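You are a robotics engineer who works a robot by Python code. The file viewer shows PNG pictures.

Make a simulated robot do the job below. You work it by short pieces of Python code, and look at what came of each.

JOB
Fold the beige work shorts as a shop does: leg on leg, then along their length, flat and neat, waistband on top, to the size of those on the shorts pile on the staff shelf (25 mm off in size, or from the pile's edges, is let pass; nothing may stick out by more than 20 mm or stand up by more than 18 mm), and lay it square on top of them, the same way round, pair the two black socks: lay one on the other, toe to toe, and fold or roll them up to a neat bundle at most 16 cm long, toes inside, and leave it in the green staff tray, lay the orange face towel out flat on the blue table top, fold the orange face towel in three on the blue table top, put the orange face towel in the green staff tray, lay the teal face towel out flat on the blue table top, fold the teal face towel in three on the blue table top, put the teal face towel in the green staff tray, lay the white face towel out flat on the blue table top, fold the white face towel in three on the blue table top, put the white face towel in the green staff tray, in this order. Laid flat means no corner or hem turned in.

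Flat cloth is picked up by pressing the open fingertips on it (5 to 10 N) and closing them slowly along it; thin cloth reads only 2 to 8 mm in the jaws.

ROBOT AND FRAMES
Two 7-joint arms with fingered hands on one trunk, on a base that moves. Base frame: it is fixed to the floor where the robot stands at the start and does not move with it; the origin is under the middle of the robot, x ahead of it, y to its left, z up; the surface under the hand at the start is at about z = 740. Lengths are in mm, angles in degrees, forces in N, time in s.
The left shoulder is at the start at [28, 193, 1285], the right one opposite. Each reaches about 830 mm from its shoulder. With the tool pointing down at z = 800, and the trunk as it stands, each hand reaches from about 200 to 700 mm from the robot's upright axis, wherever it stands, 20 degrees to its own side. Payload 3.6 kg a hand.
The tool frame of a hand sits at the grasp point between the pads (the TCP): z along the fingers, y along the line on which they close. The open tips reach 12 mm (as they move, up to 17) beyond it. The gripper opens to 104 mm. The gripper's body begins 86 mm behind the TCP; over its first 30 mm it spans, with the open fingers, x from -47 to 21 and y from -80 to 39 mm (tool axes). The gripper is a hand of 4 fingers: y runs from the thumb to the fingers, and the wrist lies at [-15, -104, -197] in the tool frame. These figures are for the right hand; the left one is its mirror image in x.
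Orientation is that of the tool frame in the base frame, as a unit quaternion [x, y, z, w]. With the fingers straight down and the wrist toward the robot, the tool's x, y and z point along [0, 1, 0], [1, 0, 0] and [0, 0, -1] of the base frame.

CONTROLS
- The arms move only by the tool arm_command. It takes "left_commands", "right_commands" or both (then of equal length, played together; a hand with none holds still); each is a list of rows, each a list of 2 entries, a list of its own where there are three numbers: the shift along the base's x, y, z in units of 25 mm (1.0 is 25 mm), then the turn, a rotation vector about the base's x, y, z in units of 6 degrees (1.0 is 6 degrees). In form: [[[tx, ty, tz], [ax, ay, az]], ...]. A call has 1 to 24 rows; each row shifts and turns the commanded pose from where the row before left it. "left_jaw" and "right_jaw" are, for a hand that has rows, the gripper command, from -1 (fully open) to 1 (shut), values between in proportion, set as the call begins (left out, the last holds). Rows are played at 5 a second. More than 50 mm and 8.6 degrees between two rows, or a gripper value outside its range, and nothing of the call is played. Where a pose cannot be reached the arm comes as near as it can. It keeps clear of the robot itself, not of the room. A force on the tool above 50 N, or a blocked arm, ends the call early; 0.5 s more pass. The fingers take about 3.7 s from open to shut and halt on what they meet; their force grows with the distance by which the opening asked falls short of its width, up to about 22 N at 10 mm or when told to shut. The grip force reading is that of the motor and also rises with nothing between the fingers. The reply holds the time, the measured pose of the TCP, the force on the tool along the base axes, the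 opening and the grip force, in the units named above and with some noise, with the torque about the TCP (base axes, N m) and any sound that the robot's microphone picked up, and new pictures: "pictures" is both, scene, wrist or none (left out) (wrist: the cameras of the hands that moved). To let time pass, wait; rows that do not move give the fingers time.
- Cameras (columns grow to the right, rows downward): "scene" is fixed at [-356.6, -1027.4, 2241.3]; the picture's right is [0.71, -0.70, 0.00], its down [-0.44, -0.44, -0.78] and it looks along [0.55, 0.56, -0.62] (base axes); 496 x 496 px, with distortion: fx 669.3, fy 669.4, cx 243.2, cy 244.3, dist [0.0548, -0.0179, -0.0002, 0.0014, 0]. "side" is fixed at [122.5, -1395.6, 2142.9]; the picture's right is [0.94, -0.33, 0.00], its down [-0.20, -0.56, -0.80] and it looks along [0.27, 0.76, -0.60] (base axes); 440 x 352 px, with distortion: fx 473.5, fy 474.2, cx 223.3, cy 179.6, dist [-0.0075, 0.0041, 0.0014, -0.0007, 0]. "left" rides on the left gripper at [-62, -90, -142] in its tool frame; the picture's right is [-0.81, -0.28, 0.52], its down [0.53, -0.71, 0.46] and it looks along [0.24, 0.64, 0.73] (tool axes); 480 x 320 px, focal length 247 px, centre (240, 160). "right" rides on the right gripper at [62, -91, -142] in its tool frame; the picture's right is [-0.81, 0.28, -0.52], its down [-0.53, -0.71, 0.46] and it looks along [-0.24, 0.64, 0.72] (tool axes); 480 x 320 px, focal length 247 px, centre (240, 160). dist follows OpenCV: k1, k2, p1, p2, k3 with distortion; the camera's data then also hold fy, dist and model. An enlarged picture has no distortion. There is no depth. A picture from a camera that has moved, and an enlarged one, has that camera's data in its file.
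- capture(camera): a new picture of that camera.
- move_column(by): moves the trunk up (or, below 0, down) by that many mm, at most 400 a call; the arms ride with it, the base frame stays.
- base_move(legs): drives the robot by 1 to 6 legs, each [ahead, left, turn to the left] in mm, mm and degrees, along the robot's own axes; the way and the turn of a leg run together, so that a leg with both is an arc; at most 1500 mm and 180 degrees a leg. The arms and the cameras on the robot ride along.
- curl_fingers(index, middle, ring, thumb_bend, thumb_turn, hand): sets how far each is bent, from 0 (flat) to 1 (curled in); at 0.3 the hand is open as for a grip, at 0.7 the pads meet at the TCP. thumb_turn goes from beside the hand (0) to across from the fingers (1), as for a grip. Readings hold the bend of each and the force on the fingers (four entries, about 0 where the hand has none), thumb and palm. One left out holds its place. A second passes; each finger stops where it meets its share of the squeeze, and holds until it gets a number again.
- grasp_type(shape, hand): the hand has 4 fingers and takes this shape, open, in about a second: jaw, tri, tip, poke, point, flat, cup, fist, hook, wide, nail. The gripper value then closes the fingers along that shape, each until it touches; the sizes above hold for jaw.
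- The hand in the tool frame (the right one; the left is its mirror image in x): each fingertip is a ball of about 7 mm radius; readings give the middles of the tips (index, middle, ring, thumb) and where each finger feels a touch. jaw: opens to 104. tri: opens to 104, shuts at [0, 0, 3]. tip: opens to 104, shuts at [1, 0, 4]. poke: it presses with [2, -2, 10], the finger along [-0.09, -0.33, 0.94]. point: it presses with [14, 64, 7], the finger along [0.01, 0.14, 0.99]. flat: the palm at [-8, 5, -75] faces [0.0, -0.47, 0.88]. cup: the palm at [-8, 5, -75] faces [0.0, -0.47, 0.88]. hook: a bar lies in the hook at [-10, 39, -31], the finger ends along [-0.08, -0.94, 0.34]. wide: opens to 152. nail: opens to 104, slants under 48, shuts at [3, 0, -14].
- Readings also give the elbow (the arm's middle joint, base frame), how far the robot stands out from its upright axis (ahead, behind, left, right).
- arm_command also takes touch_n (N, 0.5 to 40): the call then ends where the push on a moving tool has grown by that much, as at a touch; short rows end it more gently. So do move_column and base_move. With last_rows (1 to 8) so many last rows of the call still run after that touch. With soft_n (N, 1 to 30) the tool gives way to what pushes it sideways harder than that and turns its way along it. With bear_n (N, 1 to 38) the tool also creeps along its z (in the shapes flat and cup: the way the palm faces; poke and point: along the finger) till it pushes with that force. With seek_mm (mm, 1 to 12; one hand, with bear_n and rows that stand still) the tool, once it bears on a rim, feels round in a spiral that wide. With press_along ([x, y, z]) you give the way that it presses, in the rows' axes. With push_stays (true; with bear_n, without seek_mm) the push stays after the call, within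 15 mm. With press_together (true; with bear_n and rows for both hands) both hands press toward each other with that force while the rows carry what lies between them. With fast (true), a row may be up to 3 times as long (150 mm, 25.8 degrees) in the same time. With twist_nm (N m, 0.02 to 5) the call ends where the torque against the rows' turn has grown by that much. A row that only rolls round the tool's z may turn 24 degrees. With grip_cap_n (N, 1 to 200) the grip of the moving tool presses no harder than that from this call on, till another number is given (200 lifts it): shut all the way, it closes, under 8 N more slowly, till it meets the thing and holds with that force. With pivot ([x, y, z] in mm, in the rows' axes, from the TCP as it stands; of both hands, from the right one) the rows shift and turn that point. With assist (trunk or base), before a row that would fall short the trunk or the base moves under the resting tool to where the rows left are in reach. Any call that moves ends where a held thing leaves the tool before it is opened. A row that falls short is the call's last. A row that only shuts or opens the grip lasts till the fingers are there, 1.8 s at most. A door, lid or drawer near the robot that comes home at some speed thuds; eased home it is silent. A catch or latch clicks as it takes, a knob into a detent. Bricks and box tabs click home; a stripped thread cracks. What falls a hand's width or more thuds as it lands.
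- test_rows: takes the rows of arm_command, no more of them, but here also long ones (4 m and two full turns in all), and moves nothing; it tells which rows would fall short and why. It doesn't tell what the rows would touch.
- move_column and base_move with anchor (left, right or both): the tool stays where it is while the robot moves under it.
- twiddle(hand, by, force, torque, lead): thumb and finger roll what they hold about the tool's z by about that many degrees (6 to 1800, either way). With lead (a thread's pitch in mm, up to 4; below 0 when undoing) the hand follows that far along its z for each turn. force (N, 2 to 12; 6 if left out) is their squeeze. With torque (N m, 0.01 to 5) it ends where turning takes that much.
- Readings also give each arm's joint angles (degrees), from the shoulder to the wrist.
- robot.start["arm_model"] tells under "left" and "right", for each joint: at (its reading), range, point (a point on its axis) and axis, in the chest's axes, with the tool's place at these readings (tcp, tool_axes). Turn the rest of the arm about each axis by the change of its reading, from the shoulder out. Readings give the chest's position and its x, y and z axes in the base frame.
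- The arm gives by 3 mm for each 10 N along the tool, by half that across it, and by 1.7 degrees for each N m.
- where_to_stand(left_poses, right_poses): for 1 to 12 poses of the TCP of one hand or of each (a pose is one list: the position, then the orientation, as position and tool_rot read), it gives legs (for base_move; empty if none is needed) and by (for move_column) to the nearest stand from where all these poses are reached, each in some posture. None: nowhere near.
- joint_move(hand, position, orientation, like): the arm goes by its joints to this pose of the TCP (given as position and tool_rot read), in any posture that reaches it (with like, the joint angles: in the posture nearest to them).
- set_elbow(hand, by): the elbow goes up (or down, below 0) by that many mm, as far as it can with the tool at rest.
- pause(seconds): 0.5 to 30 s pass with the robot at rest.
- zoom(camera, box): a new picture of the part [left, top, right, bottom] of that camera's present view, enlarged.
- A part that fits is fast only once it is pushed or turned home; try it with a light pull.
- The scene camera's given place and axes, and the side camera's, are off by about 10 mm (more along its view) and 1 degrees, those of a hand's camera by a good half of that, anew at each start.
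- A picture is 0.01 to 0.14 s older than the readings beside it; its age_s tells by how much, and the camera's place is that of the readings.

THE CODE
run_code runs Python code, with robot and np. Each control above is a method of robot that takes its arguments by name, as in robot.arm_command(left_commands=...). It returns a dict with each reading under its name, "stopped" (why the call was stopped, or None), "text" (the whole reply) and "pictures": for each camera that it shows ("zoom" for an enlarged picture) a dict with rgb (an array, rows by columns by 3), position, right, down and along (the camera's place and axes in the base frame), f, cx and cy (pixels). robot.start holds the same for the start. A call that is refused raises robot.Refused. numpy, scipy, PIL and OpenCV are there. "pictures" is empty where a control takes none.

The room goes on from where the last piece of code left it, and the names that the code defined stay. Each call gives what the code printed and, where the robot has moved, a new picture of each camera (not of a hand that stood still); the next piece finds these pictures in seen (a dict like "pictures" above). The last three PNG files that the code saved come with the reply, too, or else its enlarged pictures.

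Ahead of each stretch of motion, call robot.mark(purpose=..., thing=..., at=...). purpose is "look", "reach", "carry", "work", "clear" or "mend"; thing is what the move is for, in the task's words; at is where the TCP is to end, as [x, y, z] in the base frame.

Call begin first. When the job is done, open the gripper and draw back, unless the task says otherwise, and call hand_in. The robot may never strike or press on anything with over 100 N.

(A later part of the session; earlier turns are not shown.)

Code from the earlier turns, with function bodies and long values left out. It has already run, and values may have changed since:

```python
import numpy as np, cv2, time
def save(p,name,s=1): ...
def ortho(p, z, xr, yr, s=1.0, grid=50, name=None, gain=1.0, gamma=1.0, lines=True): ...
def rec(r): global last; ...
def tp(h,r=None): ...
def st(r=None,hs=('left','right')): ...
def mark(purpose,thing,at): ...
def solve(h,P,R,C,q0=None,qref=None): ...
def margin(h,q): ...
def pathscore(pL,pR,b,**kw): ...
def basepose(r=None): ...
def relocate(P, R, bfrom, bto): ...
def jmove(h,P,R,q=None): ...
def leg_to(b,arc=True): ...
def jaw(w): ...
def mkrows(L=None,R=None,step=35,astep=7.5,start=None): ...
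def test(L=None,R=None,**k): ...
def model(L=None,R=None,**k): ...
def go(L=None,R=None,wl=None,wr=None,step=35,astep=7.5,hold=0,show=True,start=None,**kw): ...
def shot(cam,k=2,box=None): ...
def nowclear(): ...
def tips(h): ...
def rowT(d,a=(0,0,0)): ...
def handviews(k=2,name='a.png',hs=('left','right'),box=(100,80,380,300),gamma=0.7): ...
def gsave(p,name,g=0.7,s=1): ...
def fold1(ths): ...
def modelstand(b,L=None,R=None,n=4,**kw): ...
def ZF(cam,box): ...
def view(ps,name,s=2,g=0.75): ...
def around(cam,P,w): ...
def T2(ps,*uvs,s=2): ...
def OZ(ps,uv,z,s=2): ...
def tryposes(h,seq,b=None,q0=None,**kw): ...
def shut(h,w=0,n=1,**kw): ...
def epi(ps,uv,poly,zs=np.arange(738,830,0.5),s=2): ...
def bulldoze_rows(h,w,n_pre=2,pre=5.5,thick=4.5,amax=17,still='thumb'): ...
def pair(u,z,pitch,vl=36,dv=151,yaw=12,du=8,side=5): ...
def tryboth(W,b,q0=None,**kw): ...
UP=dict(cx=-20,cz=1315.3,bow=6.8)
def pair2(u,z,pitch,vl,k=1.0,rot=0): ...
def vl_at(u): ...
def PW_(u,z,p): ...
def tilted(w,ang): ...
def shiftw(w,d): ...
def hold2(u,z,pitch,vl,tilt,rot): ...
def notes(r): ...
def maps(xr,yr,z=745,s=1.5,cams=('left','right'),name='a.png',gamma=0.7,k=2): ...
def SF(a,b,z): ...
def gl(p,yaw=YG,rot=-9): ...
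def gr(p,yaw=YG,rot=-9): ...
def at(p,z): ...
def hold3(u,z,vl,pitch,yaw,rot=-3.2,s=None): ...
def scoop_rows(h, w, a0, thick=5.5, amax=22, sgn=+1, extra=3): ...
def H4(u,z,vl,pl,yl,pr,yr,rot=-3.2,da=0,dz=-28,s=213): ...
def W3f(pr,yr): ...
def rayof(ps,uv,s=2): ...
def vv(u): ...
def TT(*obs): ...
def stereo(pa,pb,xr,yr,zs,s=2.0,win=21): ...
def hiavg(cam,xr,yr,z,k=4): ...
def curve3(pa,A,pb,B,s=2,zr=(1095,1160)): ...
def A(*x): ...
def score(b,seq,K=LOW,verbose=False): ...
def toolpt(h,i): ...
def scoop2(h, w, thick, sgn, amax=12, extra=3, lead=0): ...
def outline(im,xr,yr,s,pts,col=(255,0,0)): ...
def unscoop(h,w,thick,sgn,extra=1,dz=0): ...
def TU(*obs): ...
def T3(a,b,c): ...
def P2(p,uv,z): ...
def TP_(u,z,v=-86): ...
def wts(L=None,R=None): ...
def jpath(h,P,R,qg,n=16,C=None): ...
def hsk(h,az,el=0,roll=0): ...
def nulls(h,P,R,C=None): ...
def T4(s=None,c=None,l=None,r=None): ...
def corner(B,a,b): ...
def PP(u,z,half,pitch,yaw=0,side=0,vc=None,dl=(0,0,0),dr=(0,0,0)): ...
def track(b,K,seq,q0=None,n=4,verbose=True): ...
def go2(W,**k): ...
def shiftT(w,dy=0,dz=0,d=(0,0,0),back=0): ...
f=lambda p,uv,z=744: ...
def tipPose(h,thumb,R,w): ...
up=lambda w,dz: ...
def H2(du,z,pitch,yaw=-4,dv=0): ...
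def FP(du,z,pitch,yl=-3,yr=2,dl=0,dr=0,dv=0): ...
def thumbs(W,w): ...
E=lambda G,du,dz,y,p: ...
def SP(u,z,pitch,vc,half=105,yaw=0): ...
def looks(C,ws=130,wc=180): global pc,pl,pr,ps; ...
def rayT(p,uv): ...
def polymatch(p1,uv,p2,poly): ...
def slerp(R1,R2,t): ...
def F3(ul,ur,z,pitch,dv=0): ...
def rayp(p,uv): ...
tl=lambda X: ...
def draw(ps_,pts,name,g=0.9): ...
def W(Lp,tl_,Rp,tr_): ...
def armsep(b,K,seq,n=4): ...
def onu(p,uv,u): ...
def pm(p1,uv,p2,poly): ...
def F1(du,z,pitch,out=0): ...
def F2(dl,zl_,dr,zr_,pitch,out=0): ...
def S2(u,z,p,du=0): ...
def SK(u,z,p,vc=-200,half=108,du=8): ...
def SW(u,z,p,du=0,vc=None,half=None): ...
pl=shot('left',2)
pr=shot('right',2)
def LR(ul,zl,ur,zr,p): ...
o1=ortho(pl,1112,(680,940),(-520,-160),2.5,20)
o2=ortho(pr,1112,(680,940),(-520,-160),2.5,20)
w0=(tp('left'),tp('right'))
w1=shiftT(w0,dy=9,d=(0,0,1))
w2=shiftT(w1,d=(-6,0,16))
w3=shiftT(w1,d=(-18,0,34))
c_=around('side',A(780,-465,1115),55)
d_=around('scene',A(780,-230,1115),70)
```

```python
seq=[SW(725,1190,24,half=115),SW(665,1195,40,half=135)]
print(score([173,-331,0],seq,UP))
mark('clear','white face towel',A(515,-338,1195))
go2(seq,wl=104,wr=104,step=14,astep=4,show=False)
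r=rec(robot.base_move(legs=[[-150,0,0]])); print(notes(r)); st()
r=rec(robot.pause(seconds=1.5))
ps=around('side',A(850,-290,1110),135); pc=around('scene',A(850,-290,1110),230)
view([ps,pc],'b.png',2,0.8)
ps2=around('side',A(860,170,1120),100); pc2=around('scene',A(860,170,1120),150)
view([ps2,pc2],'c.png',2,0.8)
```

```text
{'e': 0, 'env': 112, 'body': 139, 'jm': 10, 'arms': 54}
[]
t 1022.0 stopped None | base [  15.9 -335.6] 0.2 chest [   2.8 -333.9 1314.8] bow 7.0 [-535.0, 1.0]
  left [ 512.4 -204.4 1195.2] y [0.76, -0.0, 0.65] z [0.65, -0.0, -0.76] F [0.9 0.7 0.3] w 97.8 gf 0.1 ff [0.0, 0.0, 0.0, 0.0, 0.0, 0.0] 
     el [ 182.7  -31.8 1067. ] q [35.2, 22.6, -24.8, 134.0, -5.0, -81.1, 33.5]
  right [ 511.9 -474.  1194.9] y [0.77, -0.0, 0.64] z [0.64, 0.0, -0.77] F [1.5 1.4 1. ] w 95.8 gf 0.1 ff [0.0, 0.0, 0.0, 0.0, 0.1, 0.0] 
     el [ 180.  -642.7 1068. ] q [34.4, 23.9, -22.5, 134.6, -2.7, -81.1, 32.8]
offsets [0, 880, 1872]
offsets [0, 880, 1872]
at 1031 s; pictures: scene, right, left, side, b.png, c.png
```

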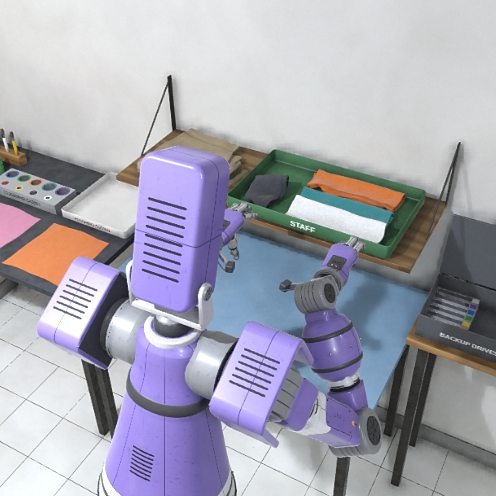

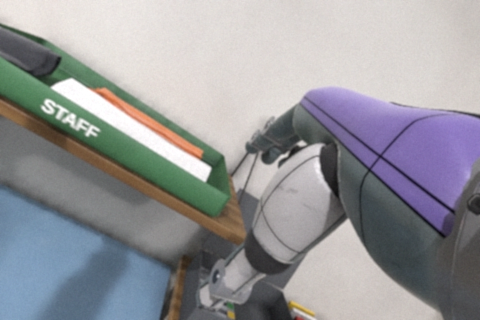

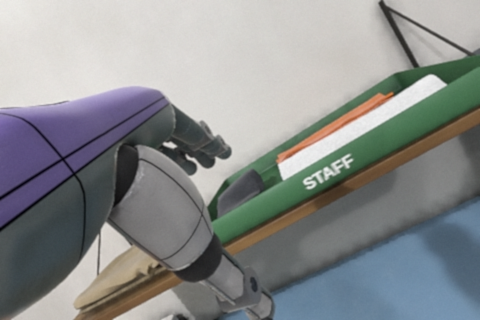

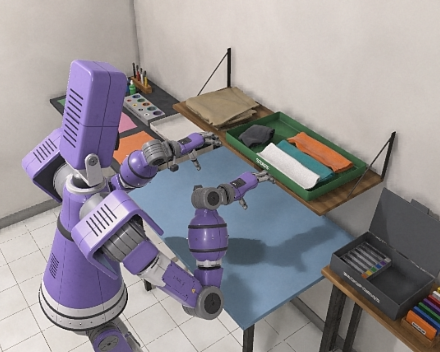

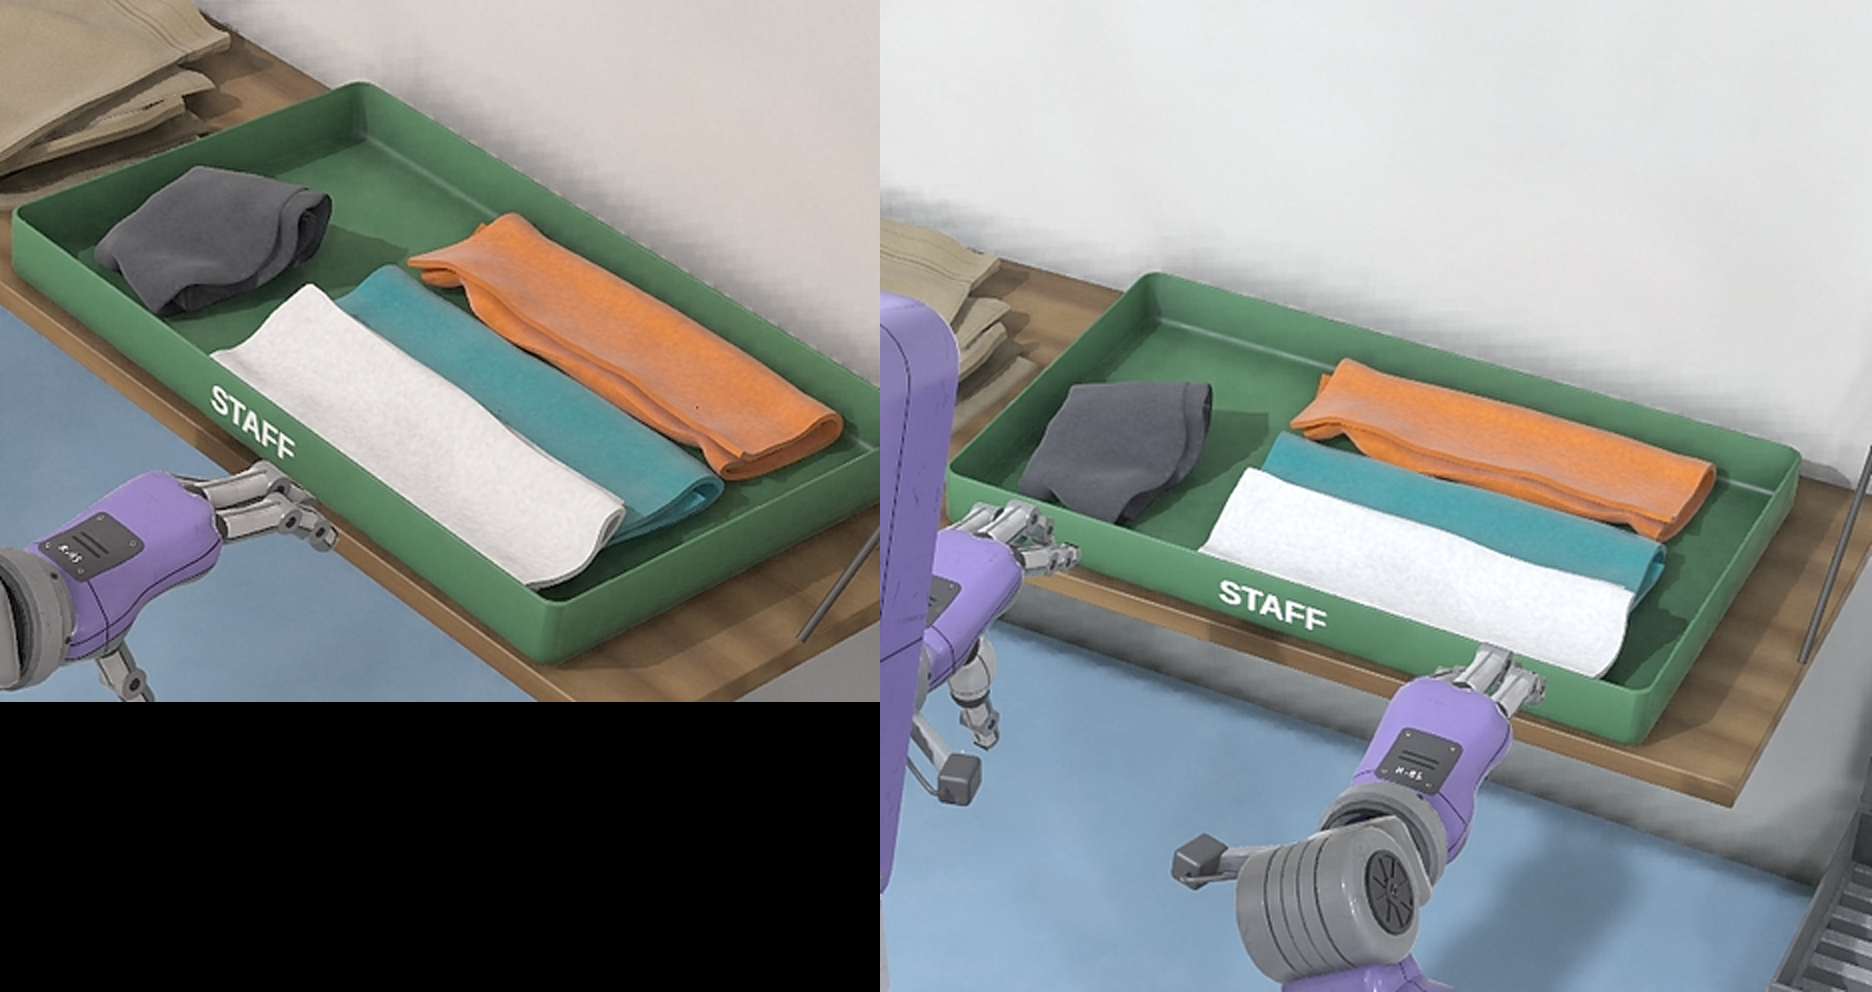

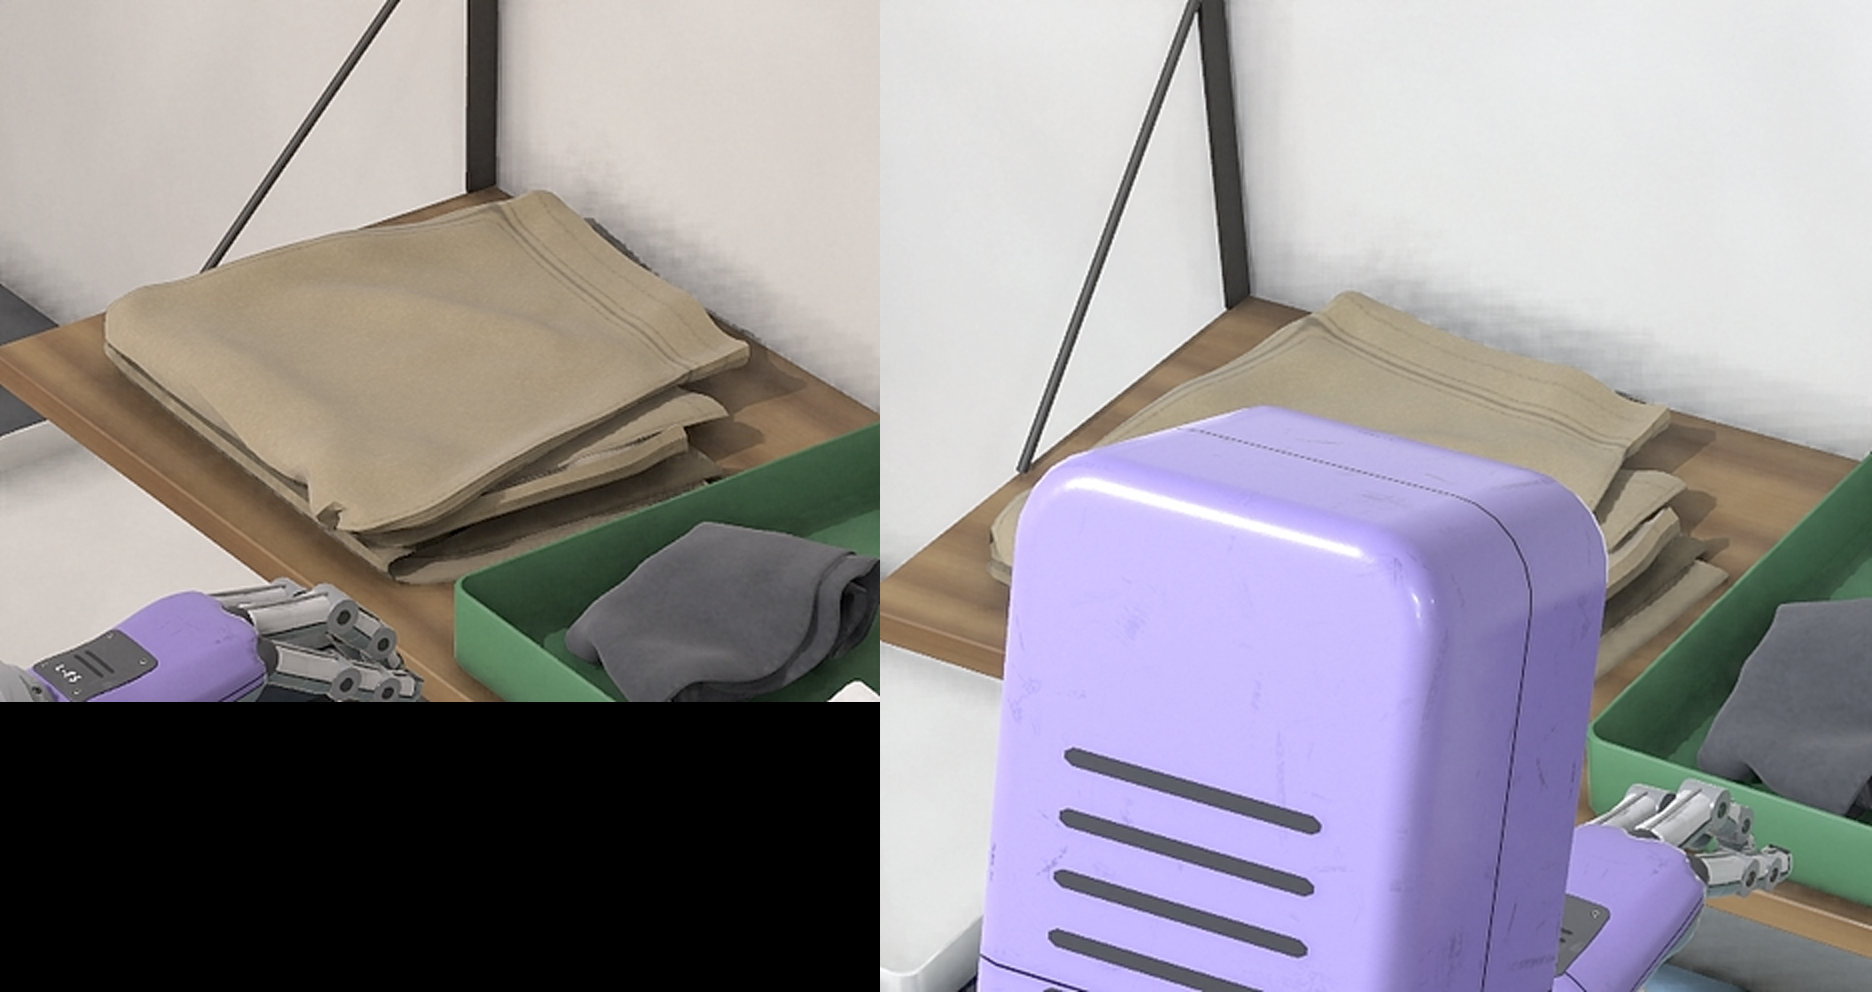

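```python
c_=around('side',A(820,-105,1115),55); d_=around('scene',A(820,-105,1115),80); view([c_,d_],'c.png',2,0.6)
st()
```

```text
offsets [0, 880, 1872]
t 1024.2 stopped None | base [  15.7 -335.5] 0.2 chest [   1.9 -334.  1314.8] bow 7.0 [-535.0, 1.0]
  left [ 511.6 -204.3 1195.5] y [0.76, -0.0, 0.65] z [0.65, -0.0, -0.76] F [1.  0.5 0.3] w 97.8 gf 0.1 ff [0.0, 0.0, 0.1, 0.1, 0.0, 0.1] 
     el [ 182.7  -31.8 1067. ] q [35.2, 22.6, -24.8, 134.0, -4.9, -81.1, 33.5]
  right [ 511.  -473.9 1195.2] y [0.77, -0.0, 0.64] z [0.64, 0.0, -0.77] F [1.6 1.3 1.1] w 95.8 gf 0.1 ff [0.1, 0.1, 0.1, 0.0, 0.0, 0.0] 
     el [ 180.  -642.7 1068. ] q [34.4, 23.9, -22.5, 134.6, -2.7, -81.1, 32.8]
at 1036 s; pictures: c.png
```

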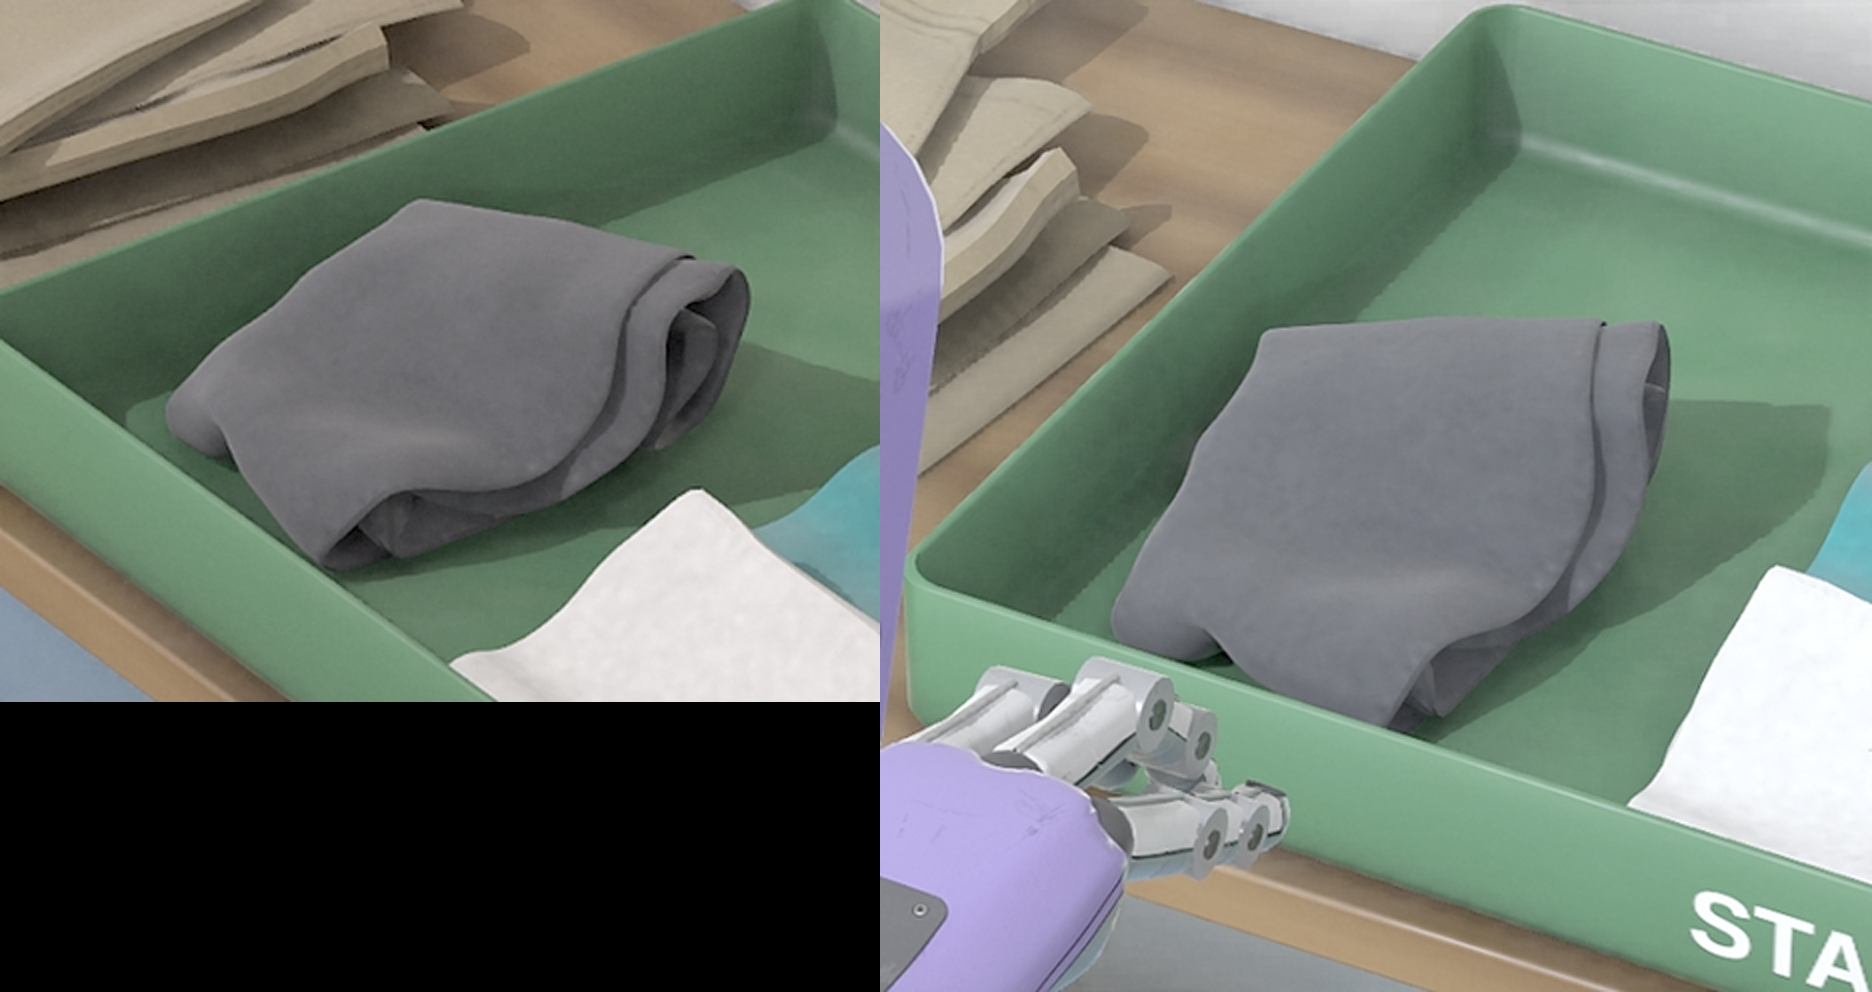

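```python
a=TT((c_,(170,415)),(d_,(1115-880,622)))[0]; b1=TT((c_,(418,199)),(d_,(1264-880,330)))[0]; c1=TT((c_,(746,285)),(d_,(1668-880,345)))[0]
d1=f(c_,(328/2,566/2),1100); e1=f(c_,(727/2,390/2),1120)
P=np.array([a,b1,c1,d1,e1]); print(P)
print(cv2.minAreaRect(P[:,:2].astype(np.float32)), max(np.linalg.norm(p[:2]-q[:2]) for p in P for q in P))
```

```text
[[ 761.9  -61.7 1100.3]
 [ 849.4  -55.6 1131.2]
 [ 880.8 -149.8 1137.7]
 [ 749.6 -142.6 1100. ]
 [ 864.3 -163.4 1120. ]]
((821.5948486328125, -104.1397933959961), (104.33556365966797, 130.7916259765625), 81.35494995117188) 147.98249896524925
at 1036 s; pictures: none, as the robot has not moved
```

Request:
hand_in()

```text
Handed in.
```

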